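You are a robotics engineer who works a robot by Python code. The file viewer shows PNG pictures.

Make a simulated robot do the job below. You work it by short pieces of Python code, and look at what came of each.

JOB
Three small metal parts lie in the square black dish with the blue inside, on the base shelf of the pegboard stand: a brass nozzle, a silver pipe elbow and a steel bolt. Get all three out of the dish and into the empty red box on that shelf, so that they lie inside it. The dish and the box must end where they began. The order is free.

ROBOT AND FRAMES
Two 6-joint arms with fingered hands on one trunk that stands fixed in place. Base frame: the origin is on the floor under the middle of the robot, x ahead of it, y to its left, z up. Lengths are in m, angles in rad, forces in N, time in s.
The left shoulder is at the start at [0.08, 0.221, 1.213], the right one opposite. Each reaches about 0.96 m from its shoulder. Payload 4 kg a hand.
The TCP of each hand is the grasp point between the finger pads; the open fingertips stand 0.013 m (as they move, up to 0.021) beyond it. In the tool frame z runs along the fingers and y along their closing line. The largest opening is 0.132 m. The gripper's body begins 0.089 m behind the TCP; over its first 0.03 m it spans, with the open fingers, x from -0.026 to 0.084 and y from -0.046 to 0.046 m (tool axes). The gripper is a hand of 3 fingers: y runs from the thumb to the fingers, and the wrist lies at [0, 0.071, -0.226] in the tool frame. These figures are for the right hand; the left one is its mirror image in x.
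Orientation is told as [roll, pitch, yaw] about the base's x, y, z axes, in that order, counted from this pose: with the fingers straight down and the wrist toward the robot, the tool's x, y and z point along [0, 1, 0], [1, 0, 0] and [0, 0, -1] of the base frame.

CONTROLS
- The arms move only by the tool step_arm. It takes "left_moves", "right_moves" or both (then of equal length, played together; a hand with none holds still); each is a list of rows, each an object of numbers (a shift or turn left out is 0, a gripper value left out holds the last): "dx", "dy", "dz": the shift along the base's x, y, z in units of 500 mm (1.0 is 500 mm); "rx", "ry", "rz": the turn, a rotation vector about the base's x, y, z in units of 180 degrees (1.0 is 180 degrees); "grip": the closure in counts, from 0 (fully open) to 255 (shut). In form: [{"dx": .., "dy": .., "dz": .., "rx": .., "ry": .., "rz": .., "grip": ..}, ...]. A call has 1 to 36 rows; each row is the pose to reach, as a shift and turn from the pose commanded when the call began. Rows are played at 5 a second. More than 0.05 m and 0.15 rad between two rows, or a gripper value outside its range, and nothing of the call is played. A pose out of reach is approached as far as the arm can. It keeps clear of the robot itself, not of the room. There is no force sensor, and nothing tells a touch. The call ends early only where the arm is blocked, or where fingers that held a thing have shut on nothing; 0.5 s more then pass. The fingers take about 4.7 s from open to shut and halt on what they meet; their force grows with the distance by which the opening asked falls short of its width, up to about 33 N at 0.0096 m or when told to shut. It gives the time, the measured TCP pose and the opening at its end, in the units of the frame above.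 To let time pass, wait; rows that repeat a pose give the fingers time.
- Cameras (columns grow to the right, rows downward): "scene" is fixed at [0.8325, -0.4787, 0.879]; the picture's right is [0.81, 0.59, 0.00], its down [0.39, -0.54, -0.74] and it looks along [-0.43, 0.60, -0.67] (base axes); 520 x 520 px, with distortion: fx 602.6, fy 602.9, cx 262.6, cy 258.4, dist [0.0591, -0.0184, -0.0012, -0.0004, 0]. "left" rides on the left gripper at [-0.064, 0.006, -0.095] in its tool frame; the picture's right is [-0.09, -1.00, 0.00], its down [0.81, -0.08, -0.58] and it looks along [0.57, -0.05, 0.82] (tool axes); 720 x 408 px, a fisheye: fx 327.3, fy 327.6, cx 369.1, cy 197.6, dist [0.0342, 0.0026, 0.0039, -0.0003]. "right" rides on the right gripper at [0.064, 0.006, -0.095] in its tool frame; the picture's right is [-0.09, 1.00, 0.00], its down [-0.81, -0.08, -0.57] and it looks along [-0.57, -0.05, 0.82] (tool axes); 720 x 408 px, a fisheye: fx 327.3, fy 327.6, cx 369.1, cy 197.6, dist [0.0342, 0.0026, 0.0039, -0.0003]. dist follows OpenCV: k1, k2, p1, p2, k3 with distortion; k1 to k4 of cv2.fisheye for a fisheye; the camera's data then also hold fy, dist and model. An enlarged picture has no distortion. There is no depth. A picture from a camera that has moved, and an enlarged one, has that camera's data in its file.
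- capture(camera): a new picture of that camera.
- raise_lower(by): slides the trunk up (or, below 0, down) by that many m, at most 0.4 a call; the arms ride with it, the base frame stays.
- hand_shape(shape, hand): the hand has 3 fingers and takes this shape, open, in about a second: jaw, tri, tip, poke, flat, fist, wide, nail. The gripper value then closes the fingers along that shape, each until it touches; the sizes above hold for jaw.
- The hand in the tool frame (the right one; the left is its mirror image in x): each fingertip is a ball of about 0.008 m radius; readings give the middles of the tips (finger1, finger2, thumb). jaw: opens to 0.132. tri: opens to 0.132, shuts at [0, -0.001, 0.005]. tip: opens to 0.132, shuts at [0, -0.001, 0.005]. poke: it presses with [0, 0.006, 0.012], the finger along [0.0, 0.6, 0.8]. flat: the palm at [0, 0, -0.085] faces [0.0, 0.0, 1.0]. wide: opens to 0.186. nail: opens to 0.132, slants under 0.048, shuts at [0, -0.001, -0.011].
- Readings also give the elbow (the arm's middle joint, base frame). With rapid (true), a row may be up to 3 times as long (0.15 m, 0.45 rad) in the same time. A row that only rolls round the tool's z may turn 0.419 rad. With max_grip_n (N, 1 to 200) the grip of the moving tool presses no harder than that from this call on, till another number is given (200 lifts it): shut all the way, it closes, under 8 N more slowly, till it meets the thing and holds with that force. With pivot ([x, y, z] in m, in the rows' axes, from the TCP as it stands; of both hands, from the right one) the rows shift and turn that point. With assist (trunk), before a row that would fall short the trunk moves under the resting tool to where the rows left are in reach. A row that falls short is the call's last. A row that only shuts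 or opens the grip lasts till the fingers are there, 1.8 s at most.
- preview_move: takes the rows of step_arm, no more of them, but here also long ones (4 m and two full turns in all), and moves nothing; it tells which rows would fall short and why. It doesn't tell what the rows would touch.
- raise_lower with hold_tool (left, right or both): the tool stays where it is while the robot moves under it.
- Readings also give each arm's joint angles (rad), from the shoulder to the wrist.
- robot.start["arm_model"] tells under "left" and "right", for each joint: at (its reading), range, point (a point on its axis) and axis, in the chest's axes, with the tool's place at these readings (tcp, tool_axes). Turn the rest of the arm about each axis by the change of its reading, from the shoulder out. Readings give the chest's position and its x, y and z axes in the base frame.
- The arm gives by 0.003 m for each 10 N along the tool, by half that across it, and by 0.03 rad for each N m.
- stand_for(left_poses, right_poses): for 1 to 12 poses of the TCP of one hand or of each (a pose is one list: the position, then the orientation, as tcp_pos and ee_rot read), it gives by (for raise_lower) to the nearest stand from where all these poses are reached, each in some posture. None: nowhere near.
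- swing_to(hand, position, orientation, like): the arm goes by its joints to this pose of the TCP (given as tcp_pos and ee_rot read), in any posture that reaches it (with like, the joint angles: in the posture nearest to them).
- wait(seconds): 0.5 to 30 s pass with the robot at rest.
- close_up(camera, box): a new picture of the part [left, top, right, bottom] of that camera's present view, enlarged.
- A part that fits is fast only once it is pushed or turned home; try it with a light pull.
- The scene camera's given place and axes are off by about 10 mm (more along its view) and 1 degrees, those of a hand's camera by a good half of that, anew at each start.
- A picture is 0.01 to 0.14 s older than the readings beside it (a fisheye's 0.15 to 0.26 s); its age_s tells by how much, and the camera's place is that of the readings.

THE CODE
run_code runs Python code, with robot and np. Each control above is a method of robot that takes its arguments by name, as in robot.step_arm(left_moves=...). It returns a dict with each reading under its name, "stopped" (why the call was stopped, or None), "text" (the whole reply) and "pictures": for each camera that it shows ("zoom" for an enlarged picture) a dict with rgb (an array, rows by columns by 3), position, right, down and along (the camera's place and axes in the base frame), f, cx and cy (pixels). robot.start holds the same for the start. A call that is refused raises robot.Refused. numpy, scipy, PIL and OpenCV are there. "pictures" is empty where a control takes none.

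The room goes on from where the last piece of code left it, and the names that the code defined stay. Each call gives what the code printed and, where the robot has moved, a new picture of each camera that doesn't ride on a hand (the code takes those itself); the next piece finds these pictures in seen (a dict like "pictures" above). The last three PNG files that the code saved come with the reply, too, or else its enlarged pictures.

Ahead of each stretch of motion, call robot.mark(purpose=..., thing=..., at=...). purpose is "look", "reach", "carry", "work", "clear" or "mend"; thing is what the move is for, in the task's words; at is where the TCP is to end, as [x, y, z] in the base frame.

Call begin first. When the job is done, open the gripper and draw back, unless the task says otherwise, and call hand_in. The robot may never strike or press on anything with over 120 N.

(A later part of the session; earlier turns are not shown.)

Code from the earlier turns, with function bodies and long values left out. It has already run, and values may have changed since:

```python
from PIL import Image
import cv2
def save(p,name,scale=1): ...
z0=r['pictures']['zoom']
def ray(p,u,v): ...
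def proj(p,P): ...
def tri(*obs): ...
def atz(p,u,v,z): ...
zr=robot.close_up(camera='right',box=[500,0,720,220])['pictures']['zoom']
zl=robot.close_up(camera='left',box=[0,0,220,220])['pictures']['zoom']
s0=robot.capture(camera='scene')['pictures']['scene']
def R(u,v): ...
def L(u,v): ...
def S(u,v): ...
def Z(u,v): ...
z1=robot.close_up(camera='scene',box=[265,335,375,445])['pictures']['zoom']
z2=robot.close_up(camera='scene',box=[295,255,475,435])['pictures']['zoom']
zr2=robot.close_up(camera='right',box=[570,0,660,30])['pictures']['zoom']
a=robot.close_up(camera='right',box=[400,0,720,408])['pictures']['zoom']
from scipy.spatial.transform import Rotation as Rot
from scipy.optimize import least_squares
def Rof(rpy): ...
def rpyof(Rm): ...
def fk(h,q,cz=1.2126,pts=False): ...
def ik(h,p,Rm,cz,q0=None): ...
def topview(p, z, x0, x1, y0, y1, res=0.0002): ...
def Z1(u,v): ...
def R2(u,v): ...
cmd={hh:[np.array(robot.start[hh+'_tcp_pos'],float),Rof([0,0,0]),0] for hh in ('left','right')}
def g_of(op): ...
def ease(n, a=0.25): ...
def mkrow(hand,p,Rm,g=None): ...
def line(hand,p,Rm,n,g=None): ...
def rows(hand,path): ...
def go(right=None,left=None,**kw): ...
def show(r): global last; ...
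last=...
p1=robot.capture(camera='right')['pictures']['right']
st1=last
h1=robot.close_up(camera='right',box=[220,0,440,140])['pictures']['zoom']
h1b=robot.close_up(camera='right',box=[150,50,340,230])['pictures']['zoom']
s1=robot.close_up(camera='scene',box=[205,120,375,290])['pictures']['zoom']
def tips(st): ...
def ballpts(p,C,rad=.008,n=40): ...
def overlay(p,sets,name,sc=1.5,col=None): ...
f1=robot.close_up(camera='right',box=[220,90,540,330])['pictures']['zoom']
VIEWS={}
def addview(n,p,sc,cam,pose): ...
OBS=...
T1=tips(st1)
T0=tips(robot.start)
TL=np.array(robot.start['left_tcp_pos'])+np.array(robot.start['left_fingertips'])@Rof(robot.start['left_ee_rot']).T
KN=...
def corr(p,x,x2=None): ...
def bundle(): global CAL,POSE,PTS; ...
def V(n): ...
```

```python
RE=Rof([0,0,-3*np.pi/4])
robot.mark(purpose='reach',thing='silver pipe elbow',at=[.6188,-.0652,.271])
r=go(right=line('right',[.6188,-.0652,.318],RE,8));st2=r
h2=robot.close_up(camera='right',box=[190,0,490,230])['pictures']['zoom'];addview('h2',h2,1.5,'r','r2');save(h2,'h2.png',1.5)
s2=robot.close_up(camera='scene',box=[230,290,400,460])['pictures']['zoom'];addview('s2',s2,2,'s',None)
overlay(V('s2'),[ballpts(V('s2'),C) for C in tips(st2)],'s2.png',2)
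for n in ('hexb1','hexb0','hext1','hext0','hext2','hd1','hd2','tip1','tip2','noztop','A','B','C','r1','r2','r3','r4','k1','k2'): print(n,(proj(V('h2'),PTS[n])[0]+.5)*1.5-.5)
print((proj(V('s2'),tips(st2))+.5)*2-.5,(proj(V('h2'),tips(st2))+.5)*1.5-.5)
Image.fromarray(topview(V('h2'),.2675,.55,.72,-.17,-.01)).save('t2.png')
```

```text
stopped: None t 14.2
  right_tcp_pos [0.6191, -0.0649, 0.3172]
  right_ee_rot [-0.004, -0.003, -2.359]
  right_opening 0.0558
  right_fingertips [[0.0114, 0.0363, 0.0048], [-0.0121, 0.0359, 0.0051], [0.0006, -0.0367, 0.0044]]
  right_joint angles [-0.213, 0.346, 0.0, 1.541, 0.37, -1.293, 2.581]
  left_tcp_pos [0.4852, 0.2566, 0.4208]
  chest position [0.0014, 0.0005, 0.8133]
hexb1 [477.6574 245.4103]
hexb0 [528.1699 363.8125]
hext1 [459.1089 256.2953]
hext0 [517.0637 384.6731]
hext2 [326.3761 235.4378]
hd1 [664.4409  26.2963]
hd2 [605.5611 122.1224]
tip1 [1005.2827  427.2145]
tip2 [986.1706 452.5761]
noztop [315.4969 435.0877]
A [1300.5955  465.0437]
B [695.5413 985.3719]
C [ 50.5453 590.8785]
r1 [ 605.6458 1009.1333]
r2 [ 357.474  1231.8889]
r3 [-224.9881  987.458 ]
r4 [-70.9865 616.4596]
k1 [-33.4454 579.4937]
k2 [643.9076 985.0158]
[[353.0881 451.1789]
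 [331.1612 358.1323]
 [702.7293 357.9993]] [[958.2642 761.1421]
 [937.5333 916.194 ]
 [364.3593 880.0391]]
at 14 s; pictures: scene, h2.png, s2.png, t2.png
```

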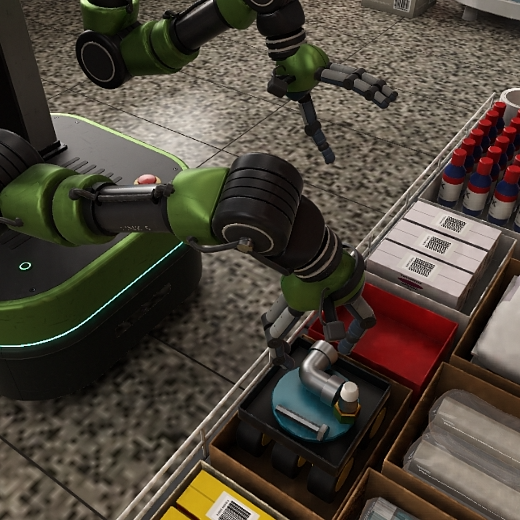

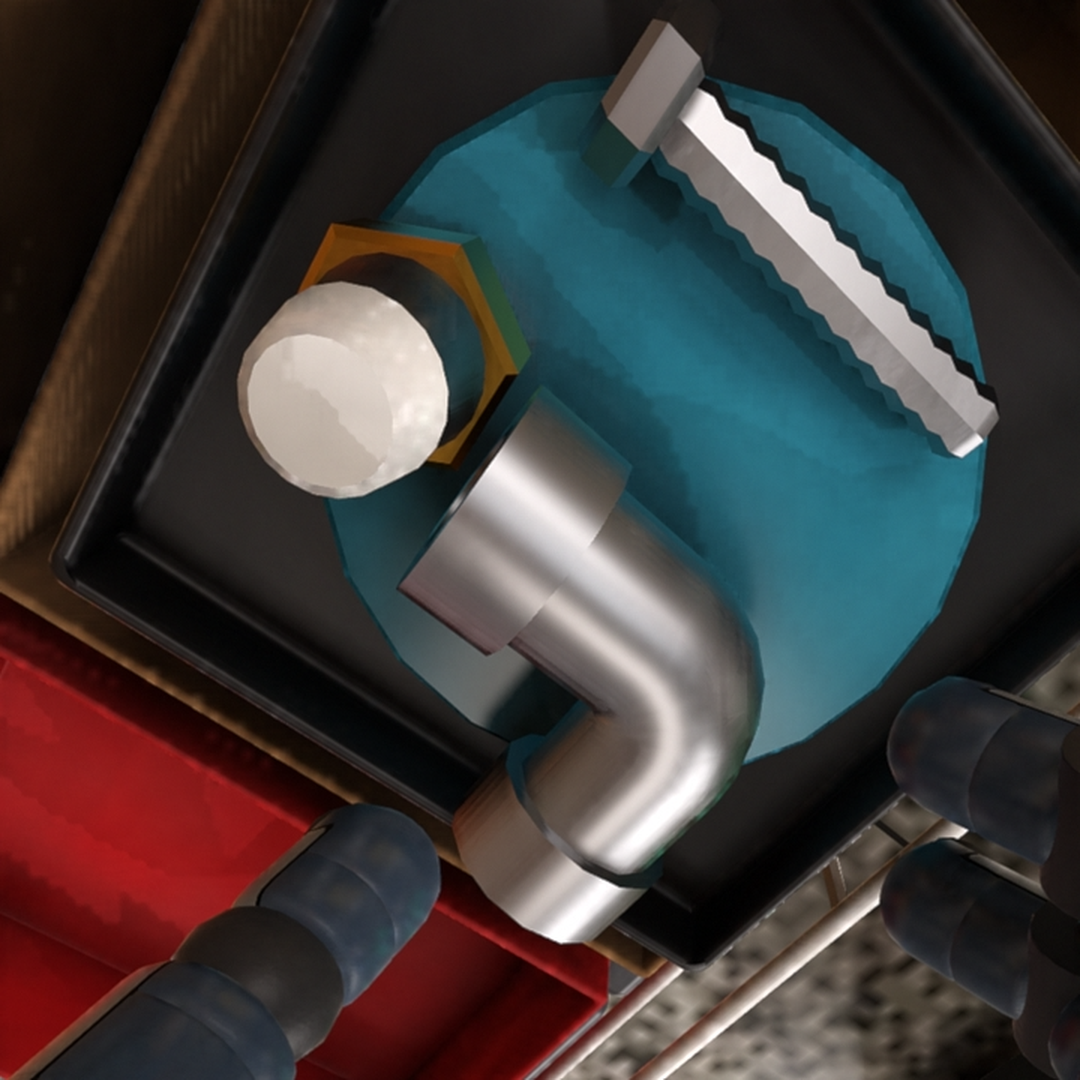

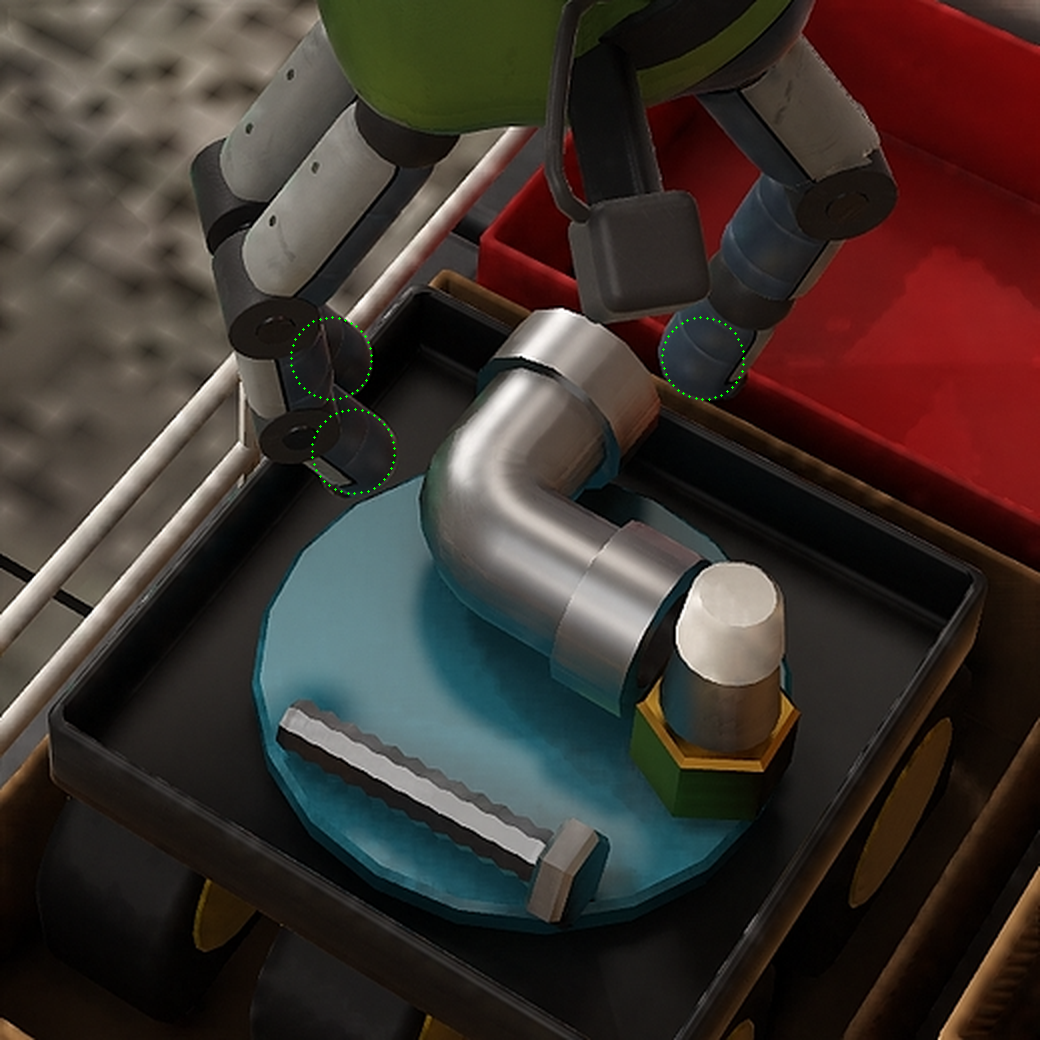

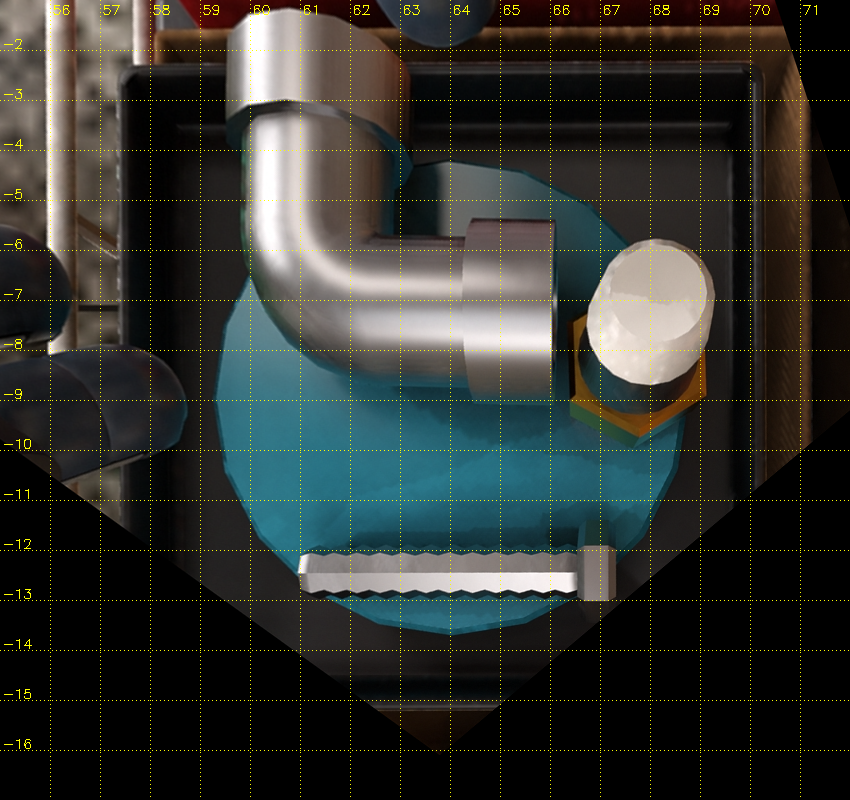

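```python
for n,uv in dict(hexb1=(481,236),hexb0=(529,353),hext1=(463,245),hext0=(518,375),hext2=(331,223),hd1=(667,21),hd2=(607,118),tip1=(999,416),tip2=(981,442),B=(692,972),C=(52,574),r1=(605,997)).items(): OBS[n]['h2']=uv
OBS['noztop']=dict(z1=(808,491),h2=(320,410),zr=(862,440))
T2=tips(st2)
KN+=[('s2',T2[0],(353,451),.0006),('s2',T2[1],(331,358),.0006),('s2',T2[2],(700,358),.0006),('h2',T2[0],(958,750),.0006),('h2',T2[1],(944,903),.0006),('h2',T2[2],(372,872),.0006)]
bundle()
im=topview(V('h2'),.268,.55,.72,-.17,-.01)
def circ(im,P,rad=.008,x0=.55,y1=-.01,col=(0,255,0)): cv2.circle(im,(int((P[0]-x0)/.0002),int((y1-P[1])/.0002)),int(rad/.0002),col,1)
G=np.array([.6188,-.0655,.272])
for hw in (.036,.0225):
    for t in ([.012,hw,0],[-.012,hw,0],[0,-hw-.0007,0]): circ(im,G+RE@t)
Image.fromarray(im).save('t2.png')
```

```text
rms 0.5622860464837436 max 2.435974737950153
{'s': array([-0.0043, -0.0034, -0.0076, -0.0016,  0.0157,  0.0069]), 'r': array([-0.0019, -0.006 , -0.003 , -0.0066,  0.0079, -0.0063]), 'l': array([ 0.0017, -0.0003,  0.0105,  0.0036,  0.0063, -0.017 ])} {'r0': array([ 0.0002, -0.0005,  0.0001, -0.0005,  0.    , -0.0009]), 'r1': array([-0.0001, -0.0004,  0.0003,  0.0012, -0.0003,  0.0007]), 'r2': array([-0.0001,  0.0011, -0.0006, -0.0011,  0.0007, -0.0007])}
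hexb1 [ 0.6777 -0.0958  0.2498]
hexb0 [ 0.6637 -0.088   0.2494]
hext1 [ 0.6775 -0.0959  0.2666]
hext0 [ 0.6635 -0.0884  0.2674]
hext2 [ 0.6914 -0.0872  0.2672]
hd1 [ 0.6718 -0.1291  0.2681]
hd2 [ 0.6716 -0.1181  0.268 ]
tip1 [ 0.6054 -0.1278  0.258 ]
tip2 [ 0.6051 -0.1237  0.2591]
noztop [ 0.6771 -0.0791  0.3035]
A [ 0.5679 -0.1527  0.2594]
B [ 0.5661 -0.0139  0.2569]
C [ 0.7038 -0.013   0.2572]
D [ 0.7054 -0.1523  0.2581]
r1 [0.5548 0.034  0.2199]
r2 [0.5548 0.1686 0.2201]
r3 [0.7297 0.1687 0.2202]
r4 [0.7301 0.0347 0.2196]
rf3 [0.7259 0.165  0.1732]
k1 [0.7249 0.0176 0.2253]
k2 [0.5551 0.0172 0.2244]
w1 [0.7395 0.1866 0.2251]
at 14 s; pictures: t2.png
```

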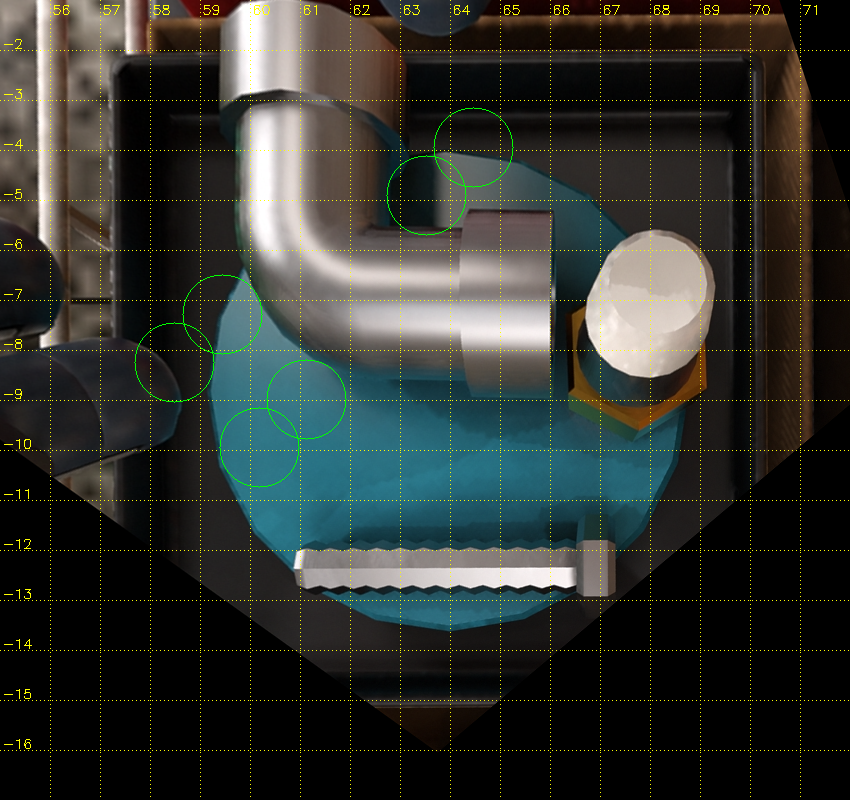

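```python
G=np.array([.6178,-.0652,.2705])
r=go(right=line('right',G,RE,5)+[(G,RE,255)],max_grip_n=15);st3=r
def hv(name,box=[190,0,490,230],sc=1.3):
    p=robot.close_up(camera='right',box=box)['pictures']['zoom'];save(p,name+'.png',sc);return corr(p,CAL['r'])
def sv(name,box=[230,290,400,460],sc=2,st=None):
    p=corr(robot.close_up(camera='scene',box=box)['pictures']['zoom'],CAL['s']);overlay(p,[ballpts(p,C,n=20) for C in tips(st or last)],name+'.png',sc);return p
h3=hv('h3');s3=sv('s3')
```

```text
stopped: None t 17.0
  right_tcp_pos [0.6161, -0.0649, 0.2716]
  right_ee_rot [-0.004, -0.001, -2.359]
  right_opening 0.0396
  right_fingertips [[0.012, 0.0291, 0.0051], [-0.0119, 0.0269, 0.005], [-0.0004, -0.027, 0.0028]]
  right_joint angles [-0.213, 0.323, 0.0, 1.44, 0.386, -1.176, 2.532]
  left_tcp_pos [0.485, 0.2565, 0.4211]
  chest position [0.0014, 0.0005, 0.8133]
at 17 s; pictures: scene, h3.png, s3.png
```

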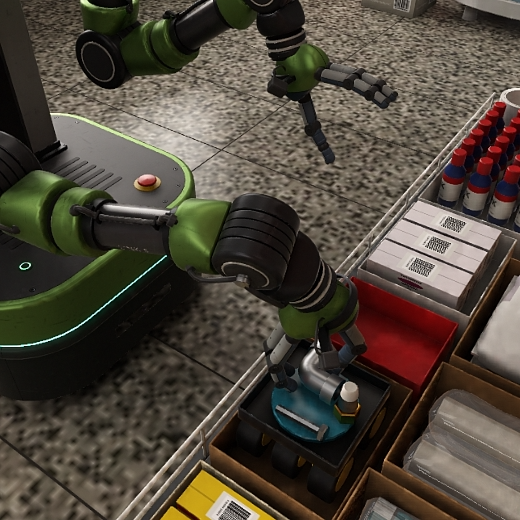

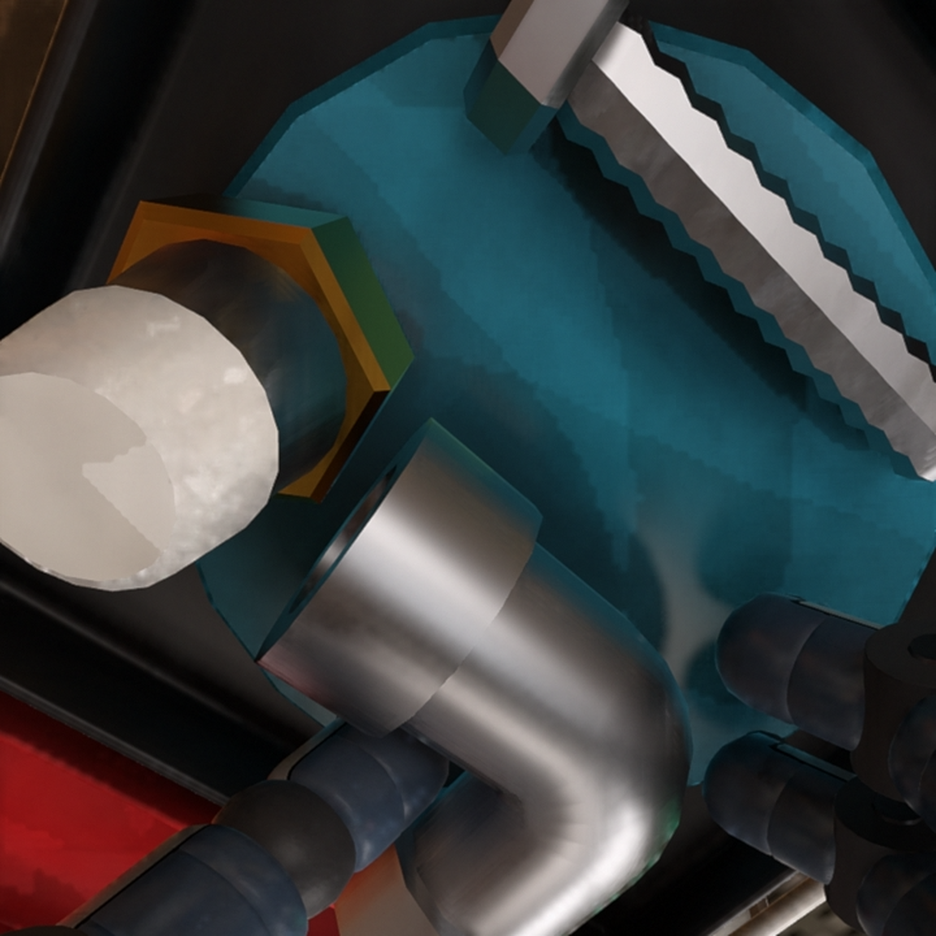

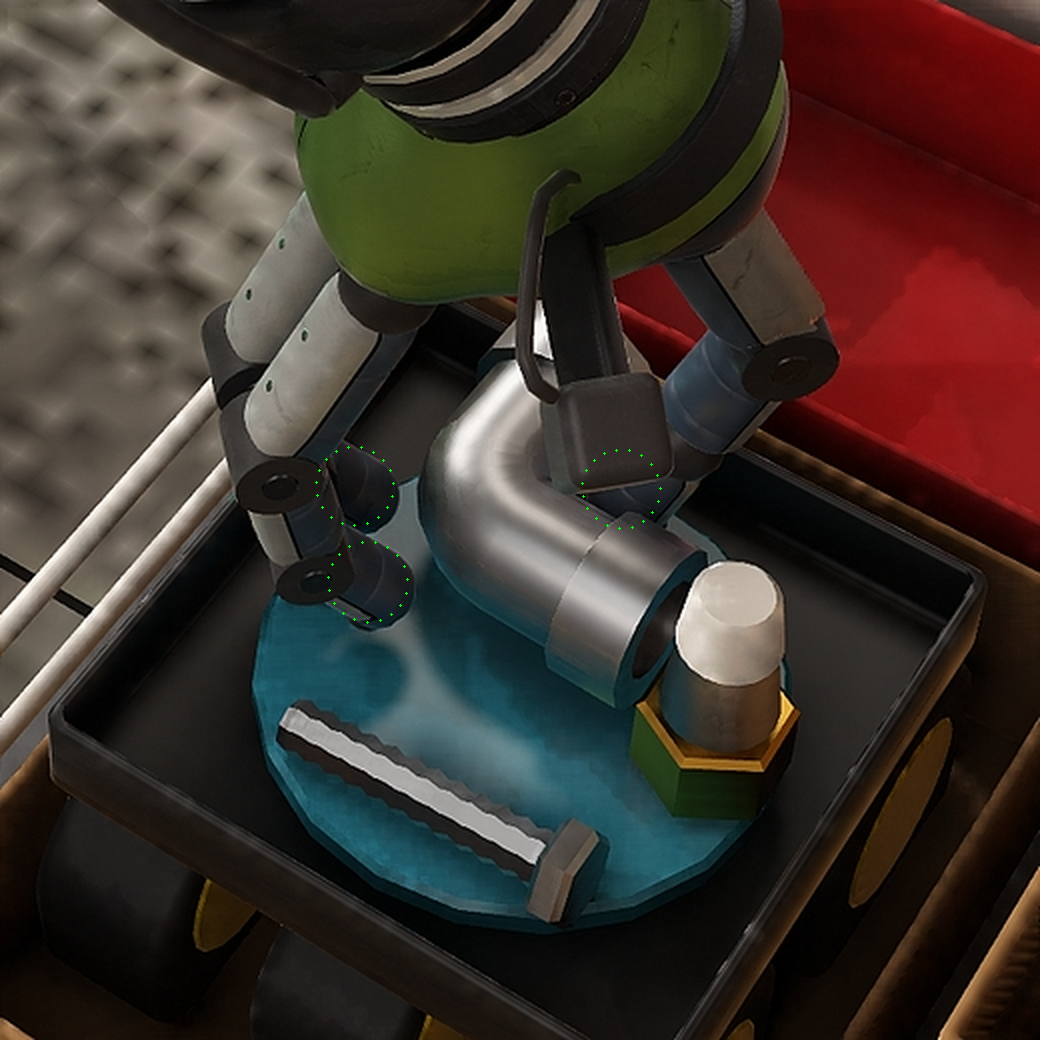

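```python
r=robot.capture(camera='right');print(r['text'])
h3b=hv('h3b',box=[270,120,490,270])
s3b=sv('s3b',box=[270,335,360,425])
print(tips(st3))
im=topview(h3,.268,.55,.72,-.17,-.01)
for t in tips(st3): circ(im,t)
Image.fromarray(im).save('t2.png')
```

```text
taken
[[ 0.6039 -0.0939  0.2665]
 [ 0.5886 -0.0754  0.2667]
 [ 0.635  -0.0456  0.2688]]
at 17 s; pictures: h3b.png, s3b.png, t2.png
```

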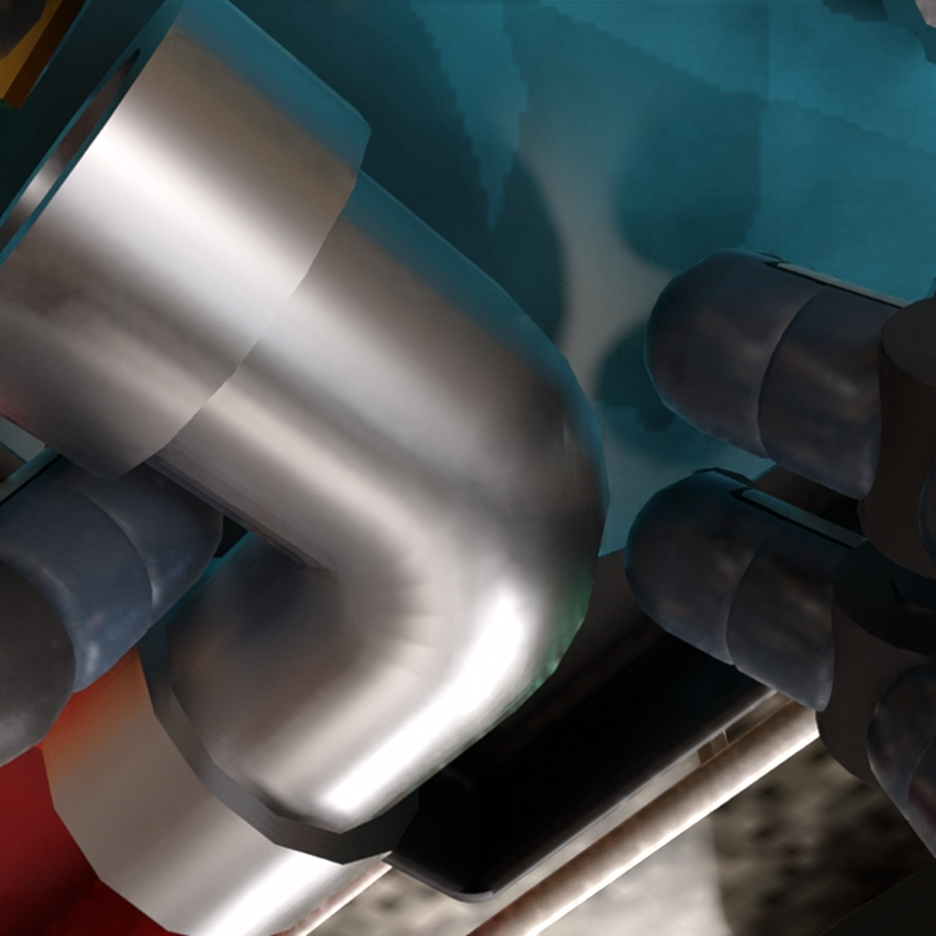

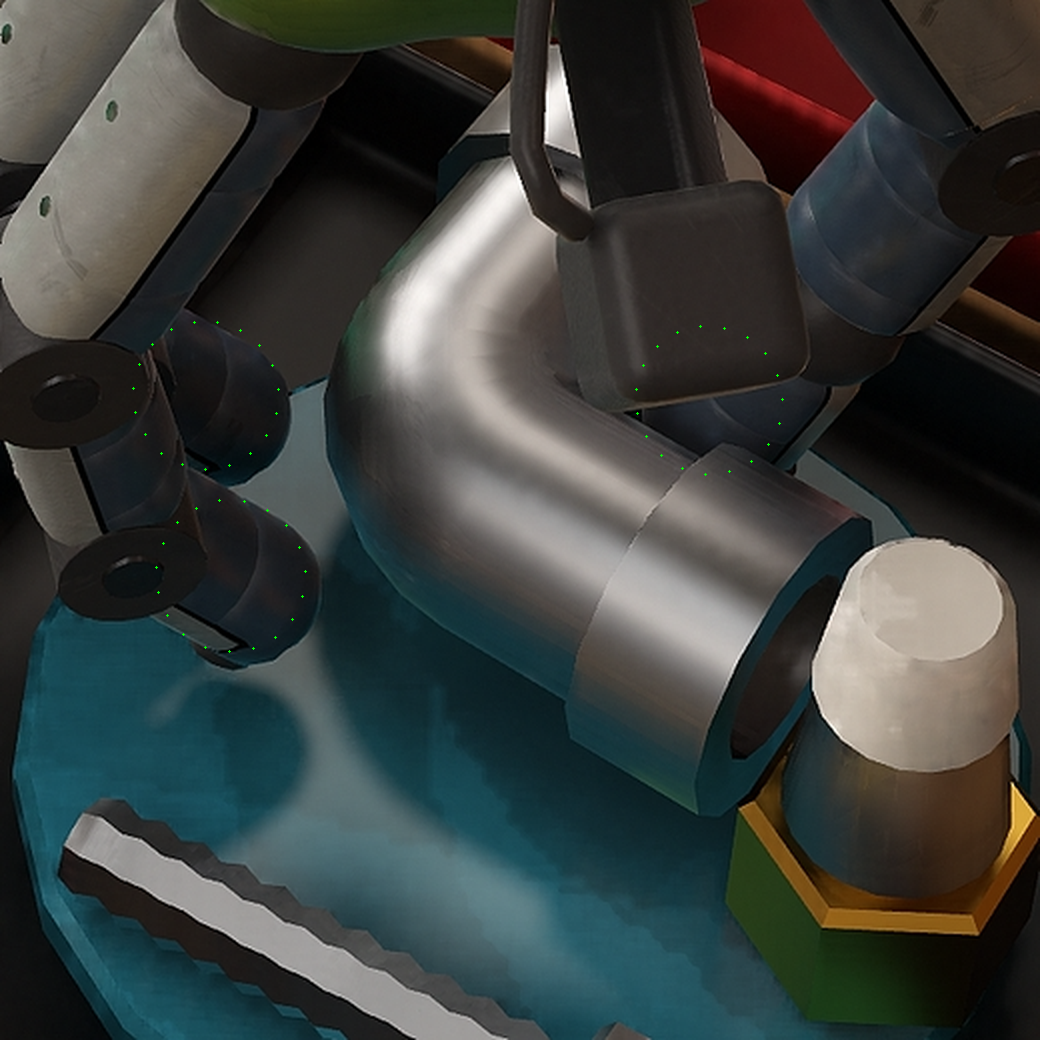

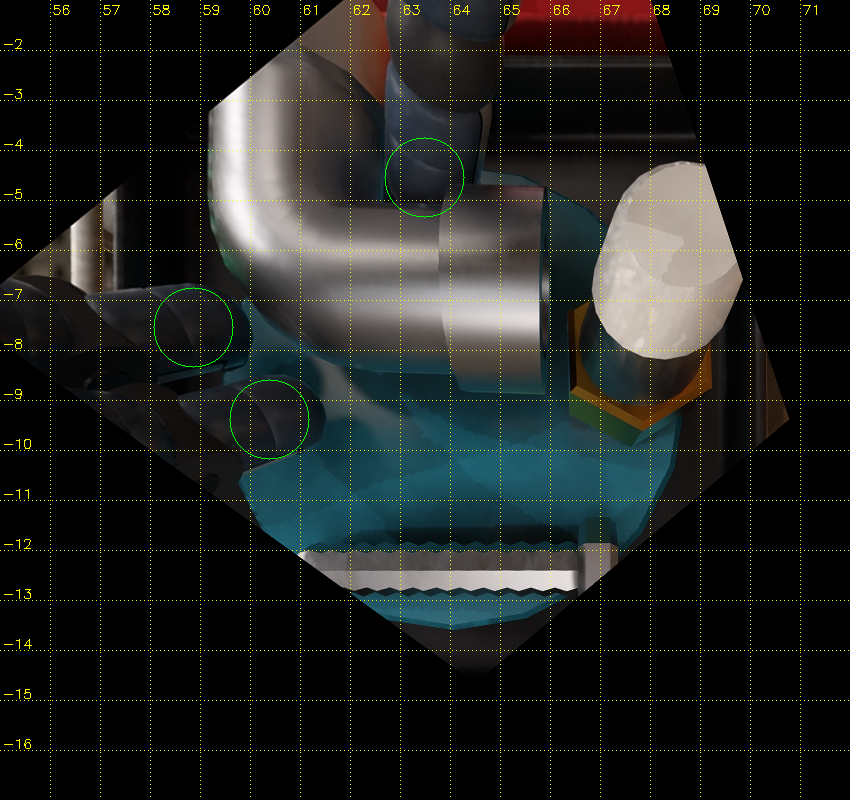

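```python
robot.mark(purpose='carry',thing='silver pipe elbow',at=[.66,.09,.197])
r=go(right=line('right',G+[-.001,0,.025],RE,4));st4=r
h4=hv('h4',box=[270,120,490,270]);s4=sv('s4')
```

```text
stopped: None t 18.3
  right_tcp_pos [0.6174, -0.0652, 0.2959]
  right_ee_rot [-0.004, -0.001, -2.359]
  right_opening 0.0388
  right_fingertips [[0.012, 0.028, 0.0048], [-0.0119, 0.0269, 0.005], [-0.0004, -0.027, 0.0028]]
  right_joint angles [-0.213, 0.328, 0.0, 1.501, 0.377, -1.239, 2.557]
  left_tcp_pos [0.485, 0.2565, 0.4211]
  chest position [0.0014, 0.0005, 0.8133]
at 18 s; pictures: scene, h4.png, s4.png
```

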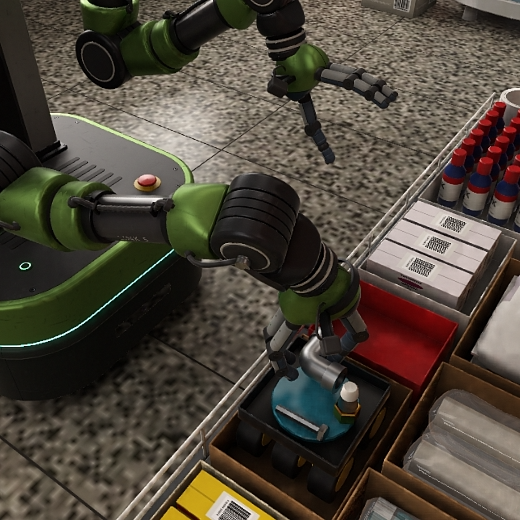

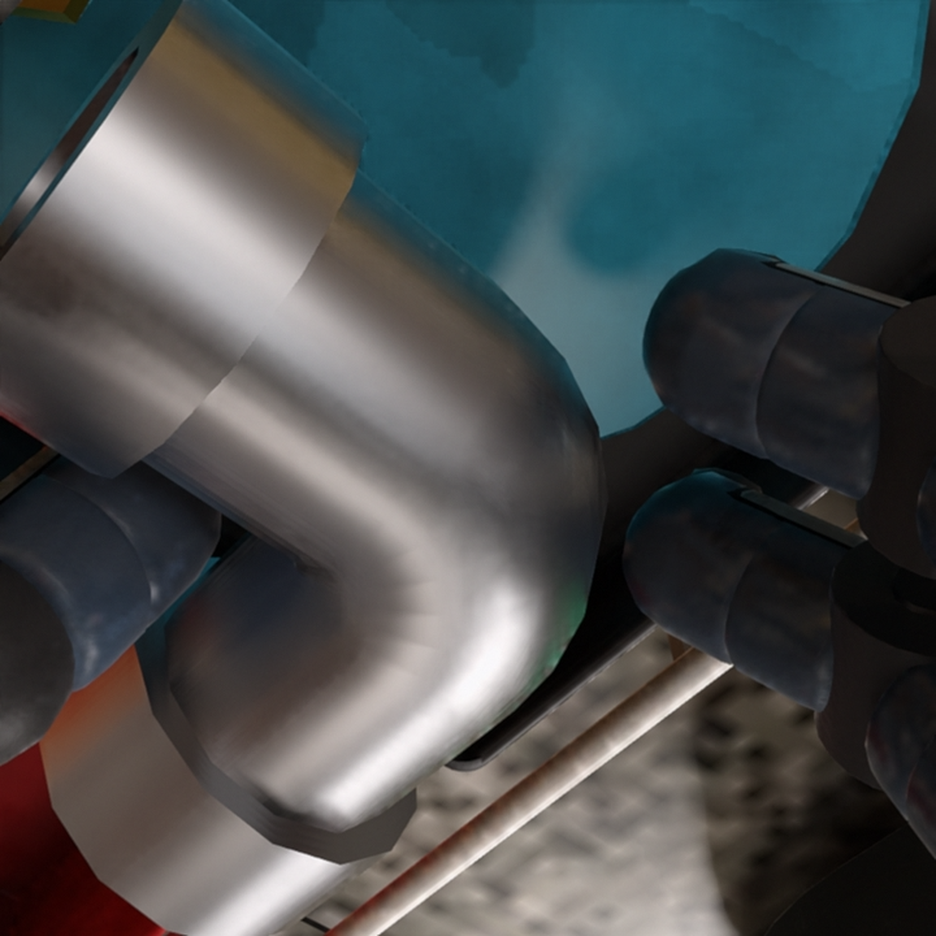

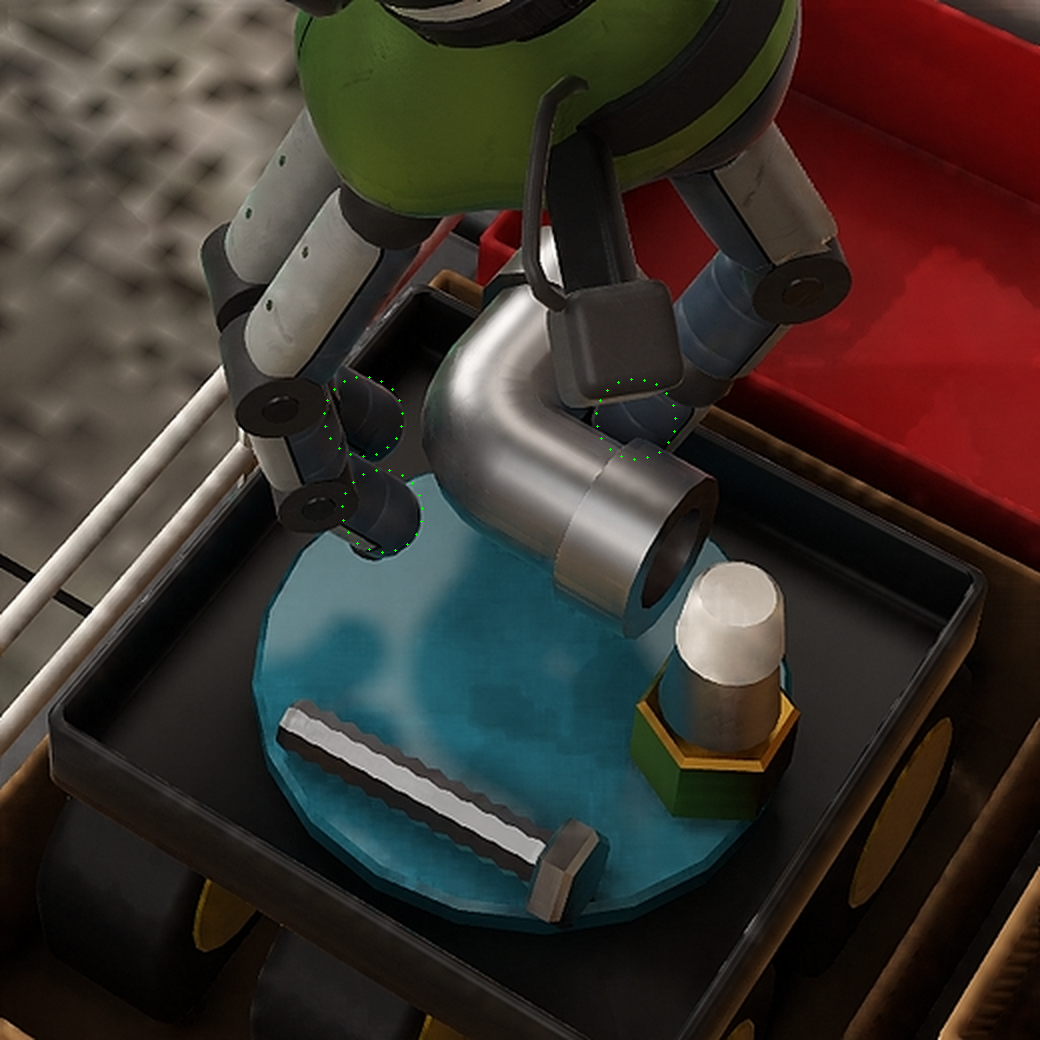

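```python
def px(n,u,v): sc=VIEWS[n][1];return (V(n),(u+.5)/sc-.5,(v+.5)/sc-.5)
def atplane(o3,ax,val):
    o,d=ray(*o3);return o+d*(val-o[ax])/d[ax]
print(atplane(px('z2',322,261),1,.165),atplane(px('z2',860,513),1,.165),atplane(px('h1b',284,550),1,.165),atplane(px('h1b',700,800),1,.165),atplane(px('zl',397,768),0,.726),atplane(px('zl',248,490),0,.726),atplane(px('zr',848,65),0,.726))
# knuckles in the tool frame
R1=Rof(st1['right_ee_rot']);P1=np.array(st1['right_tcp_pos'])
p1c=corr(p1,CAL['r'])
print('DIP',R1.T@(tri(px('f1',991,392),px('s1',224,843))[0]-P1),'PIP',R1.T@(tri((p1c,897/1.5,353/1.5),px('s1',184,685))[0]-P1),'thumb',R1.T@(tri((p1c,232/1.5,441/1.5),px('s1',866,566))[0]-P1))
from scipy.interpolate import BSpline
def curve(hand,ctrl,Rm,n,g=None,rs=(0,1),gs=(0,1),a=.3):
    p0,Ra,g0=cmd[hand];C=np.array([p0]+[np.array(x,float) for x in ctrl]);k=min(2,len(C)-1)
    kn=np.r_[np.zeros(k),np.linspace(0,1,len(C)-k+1),np.ones(k)];P=BSpline(kn,C,k)(np.linspace(0,1,400))
    s=np.r_[0,np.cumsum(np.linalg.norm(np.diff(P,axis=0),axis=1))];s/=s[-1]
    rv=Rot.from_matrix(Rm@Ra.T).as_rotvec();out=[]
    for e in ease(n,a):
        f=np.clip((e-rs[0])/(rs[1]-rs[0]),0,1);fg=np.clip((e-gs[0])/(gs[1]-gs[0]),0,1)
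        out.append((np.array([np.interp(e,s,P[:,i]) for i in range(3)]),Rot.from_rotvec(rv*f).as_matrix()@Ra,None if g is None else g0+(g-g0)*fg))
    return out
for tgt in ([.67,.10,.197],[.668,.095,.197]):
    pa=curve('right',[[.617,-.06,.315],[.63,.0,.315],[tgt[0],tgt[1],.30],tgt],RE,16)
    print(robot.preview_move(right_moves=rows('right',pa))['text'],ik('right',np.array(tgt),RE,.8133,st4['right_joint angles']))
```

```text
[0.5579 0.165  0.1698] [0.7191 0.165  0.1708] [0.7258 0.165  0.1719] [0.5907 0.165  0.1724] [0.726  0.1655 0.174 ] [0.726  0.0376 0.1701] [0.726  0.0588 0.1723]
DIP [ 0.0191  0.0494 -0.0113] PIP [ 0.02    0.0553 -0.0462] thumb [ 0.0123 -0.0554 -0.0495]
every row is in reach
right fingertips at the last pose, as now bent (base frame): [[0.658, 0.072, 0.192], [0.642, 0.089, 0.192], [0.688, 0.119, 0.194]] (array([-0.4642,  0.8276,  0.    ,  0.3506,  0.4043, -0.5433,  2.5414]), 2.43767616431557e-09)
every row is in reach
right fingertips at the last pose, as now bent (base frame): [[0.656, 0.067, 0.192], [0.64, 0.084, 0.192], [0.686, 0.114, 0.194]] (array([-0.4582,  0.7771,  0.    ,  0.45  ,  0.3808, -0.5907,  2.5666]), 4.113270987205821e-09)
at 18 s; pictures: scene
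```

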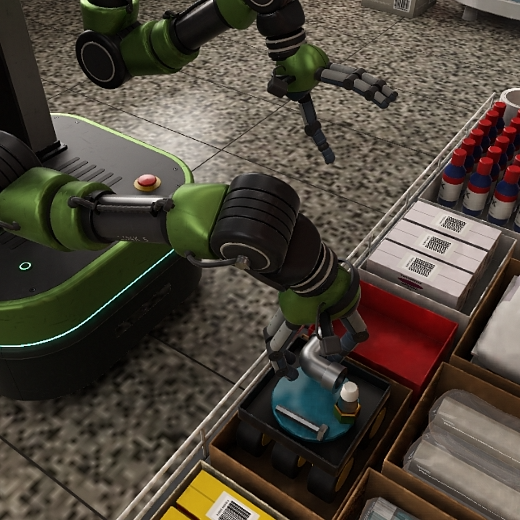

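```python
k1=tri(px('h1b',110,222),px('z2',857,617));k2=tri(px('h1b',50,281),px('z2',906,574));print(k1,k2)
assert k1[0][0]>.742 and k2[0][0]>.742
robot.mark(purpose='carry',thing='silver pipe elbow',at=[.669,.098,.194])
pa=curve('right',[[.617,-.06,.315],[.63,.0,.315],[.669,.098,.30],[.669,.098,.206]],RE,15)
r=go(right=pa);st5=r
h5=hv('h5',box=[130,0,590,330]);s5=sv('s5',box=[295,235,475,415])
```

```text
(array([0.7473, 0.0369, 0.2814]), [0.0001, 0.0001]) (array([0.7518, 0.0534, 0.2832]), [0.0005, 0.0005])
stopped: None t 21.7
  right_tcp_pos [0.6681, 0.098, 0.2071]
  right_ee_rot [-0.004, -0.001, -2.359]
  right_opening 0.0388
  right_fingertips [[0.012, 0.028, 0.0048], [-0.0128, 0.0262, 0.0059], [-0.0004, -0.027, 0.0028]]
  right_joint angles [-0.464, 0.749, 0.0, 0.543, 0.344, -0.648, 2.618]
  left_tcp_pos [0.485, 0.2567, 0.421]
  chest position [0.0017, 0.0009, 0.8133]
at 22 s; pictures: scene, h5.png, s5.png
```

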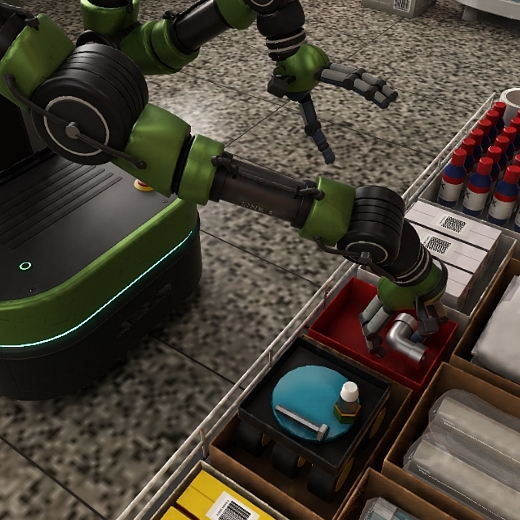

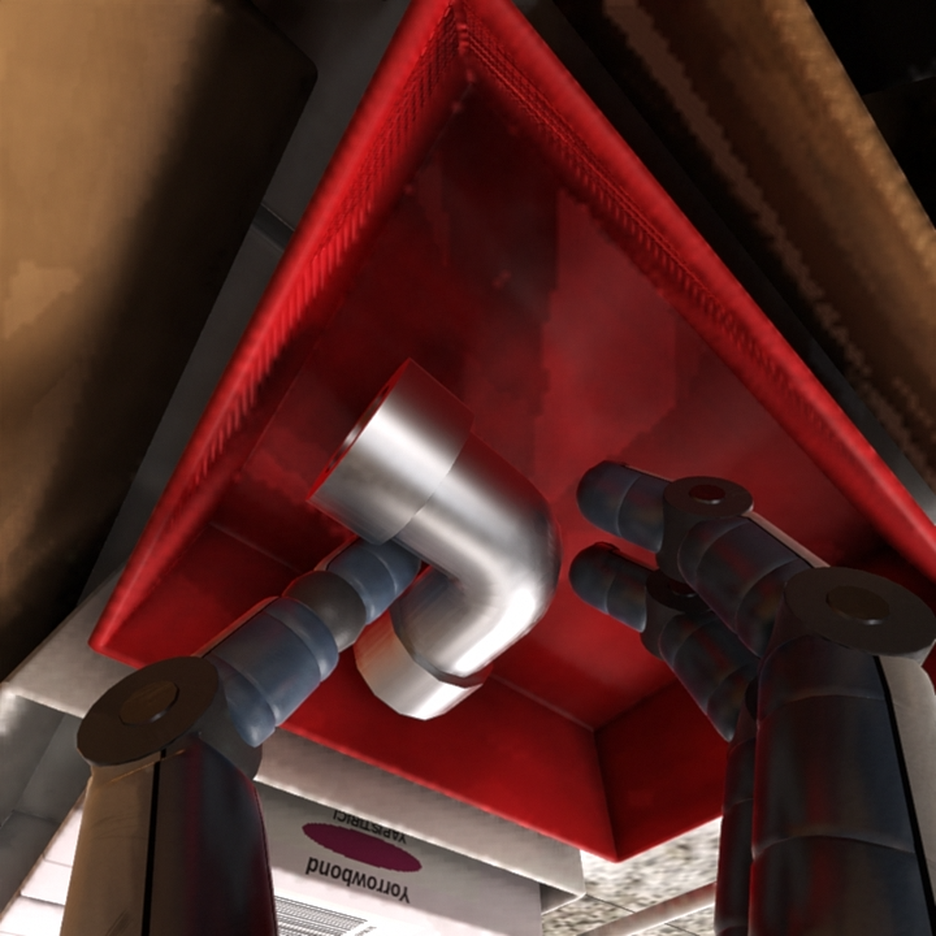

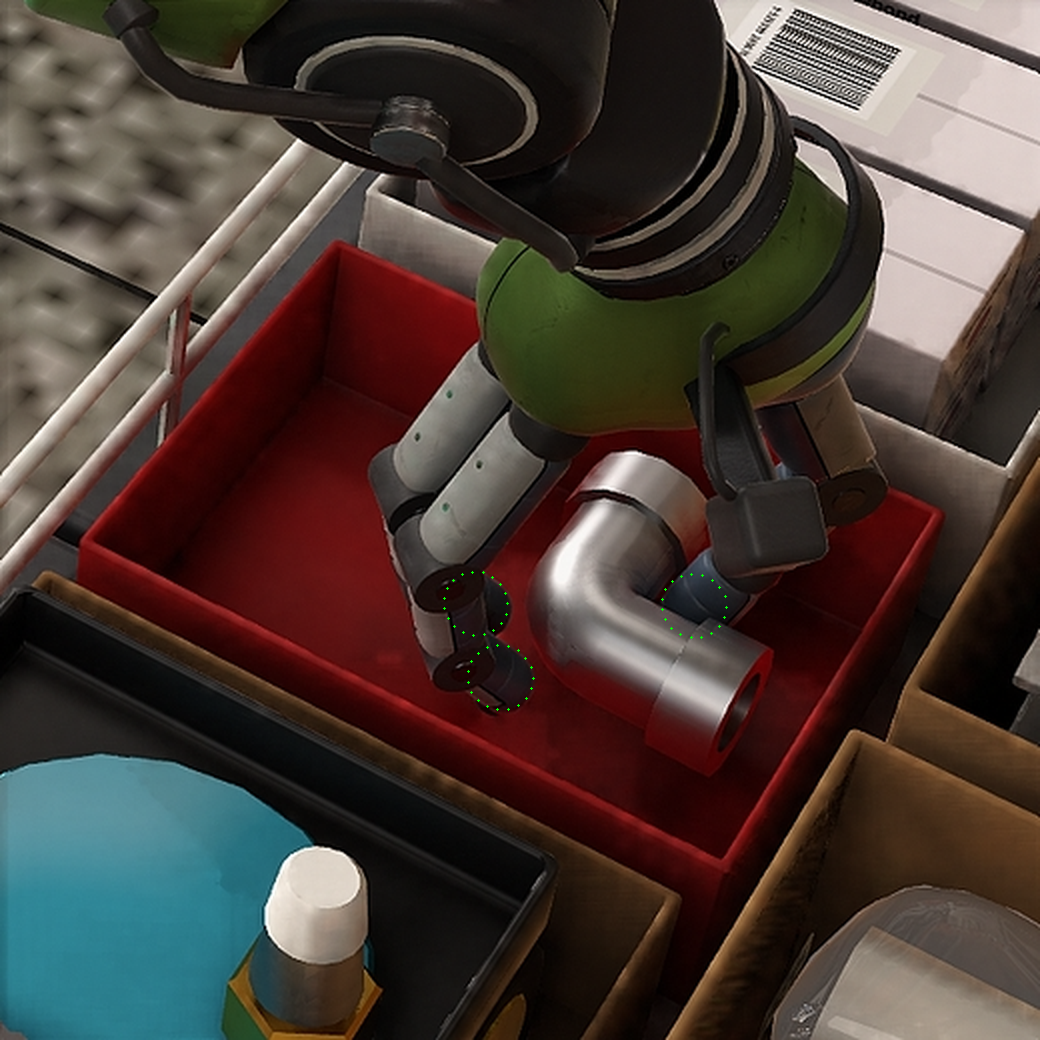

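```python
H5=lambda u,v:(h5,(u+.5)/1.3-.5,(v+.5)/1.3-.5)
fl=[tri(H5(595,730),px('z2',322,261)),tri(H5(211,523),px('h1b',284,550),px('zl',397,768))];print(fl,tri(H5(619,862),px('z2',334,124)),tri(H5(88,646),px('z2',944,399)))
zf=np.mean([f[0][2] for f in fl]);print(zf)
assert .168<zf<.177
P=np.array([.669,.098,zf+.0215])
r=go(right=line('right',P,RE,3))
robot.mark(purpose='clear',thing='silver pipe elbow',at=[.669,.098,.26])
r=go(right=[(P,RE,g_of(.058))])
h6=hv('h6',box=[130,0,590,330]);s6=sv('s6',box=[295,235,475,415])
```

```text
[(array([0.559 , 0.1624, 0.1724]), [0.0002, 0.0002]), (array([0.7273, 0.1654, 0.1717]), [0.0011, 0.0015, 0.0011])] (array([0.5554, 0.1654, 0.2222]), [0.0002, 0.0002]) (array([0.7306, 0.163 , 0.225 ]), [0.0002, 0.0002])
0.1720355527030243
stopped: None t 22.6
  right_tcp_pos [0.6666, 0.0975, 0.195]
  right_ee_rot [-0.004, -0.003, -2.357]
  right_opening 0.0388
  right_fingertips [[0.012, 0.028, 0.0048], [-0.0128, 0.0262, 0.0059], [-0.0004, -0.027, 0.0028]]
  right_joint angles [-0.464, 0.798, 0.0, 0.407, 0.389, -0.567, 2.562]
  left_tcp_pos [0.485, 0.2567, 0.4209]
  chest position [0.0017, 0.0009, 0.8133]
stopped: None t 23.8
  right_tcp_pos [0.6668, 0.0976, 0.1951]
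  right_ee_rot [-0.004, -0.001, -2.359]
  right_opening 0.0577
  right_fingertips [[0.0124, 0.0376, 0.0045], [-0.0119, 0.0365, 0.0059], [0.0004, -0.0383, 0.0038]]
  right_joint angles [-0.464, 0.798, 0.0, 0.408, 0.387, -0.567, 2.562]
  left_tcp_pos [0.485, 0.2567, 0.4209]
  chest position [0.0017, 0.0009, 0.8133]
at 24 s; pictures: scene, h6.png, s6.png
```

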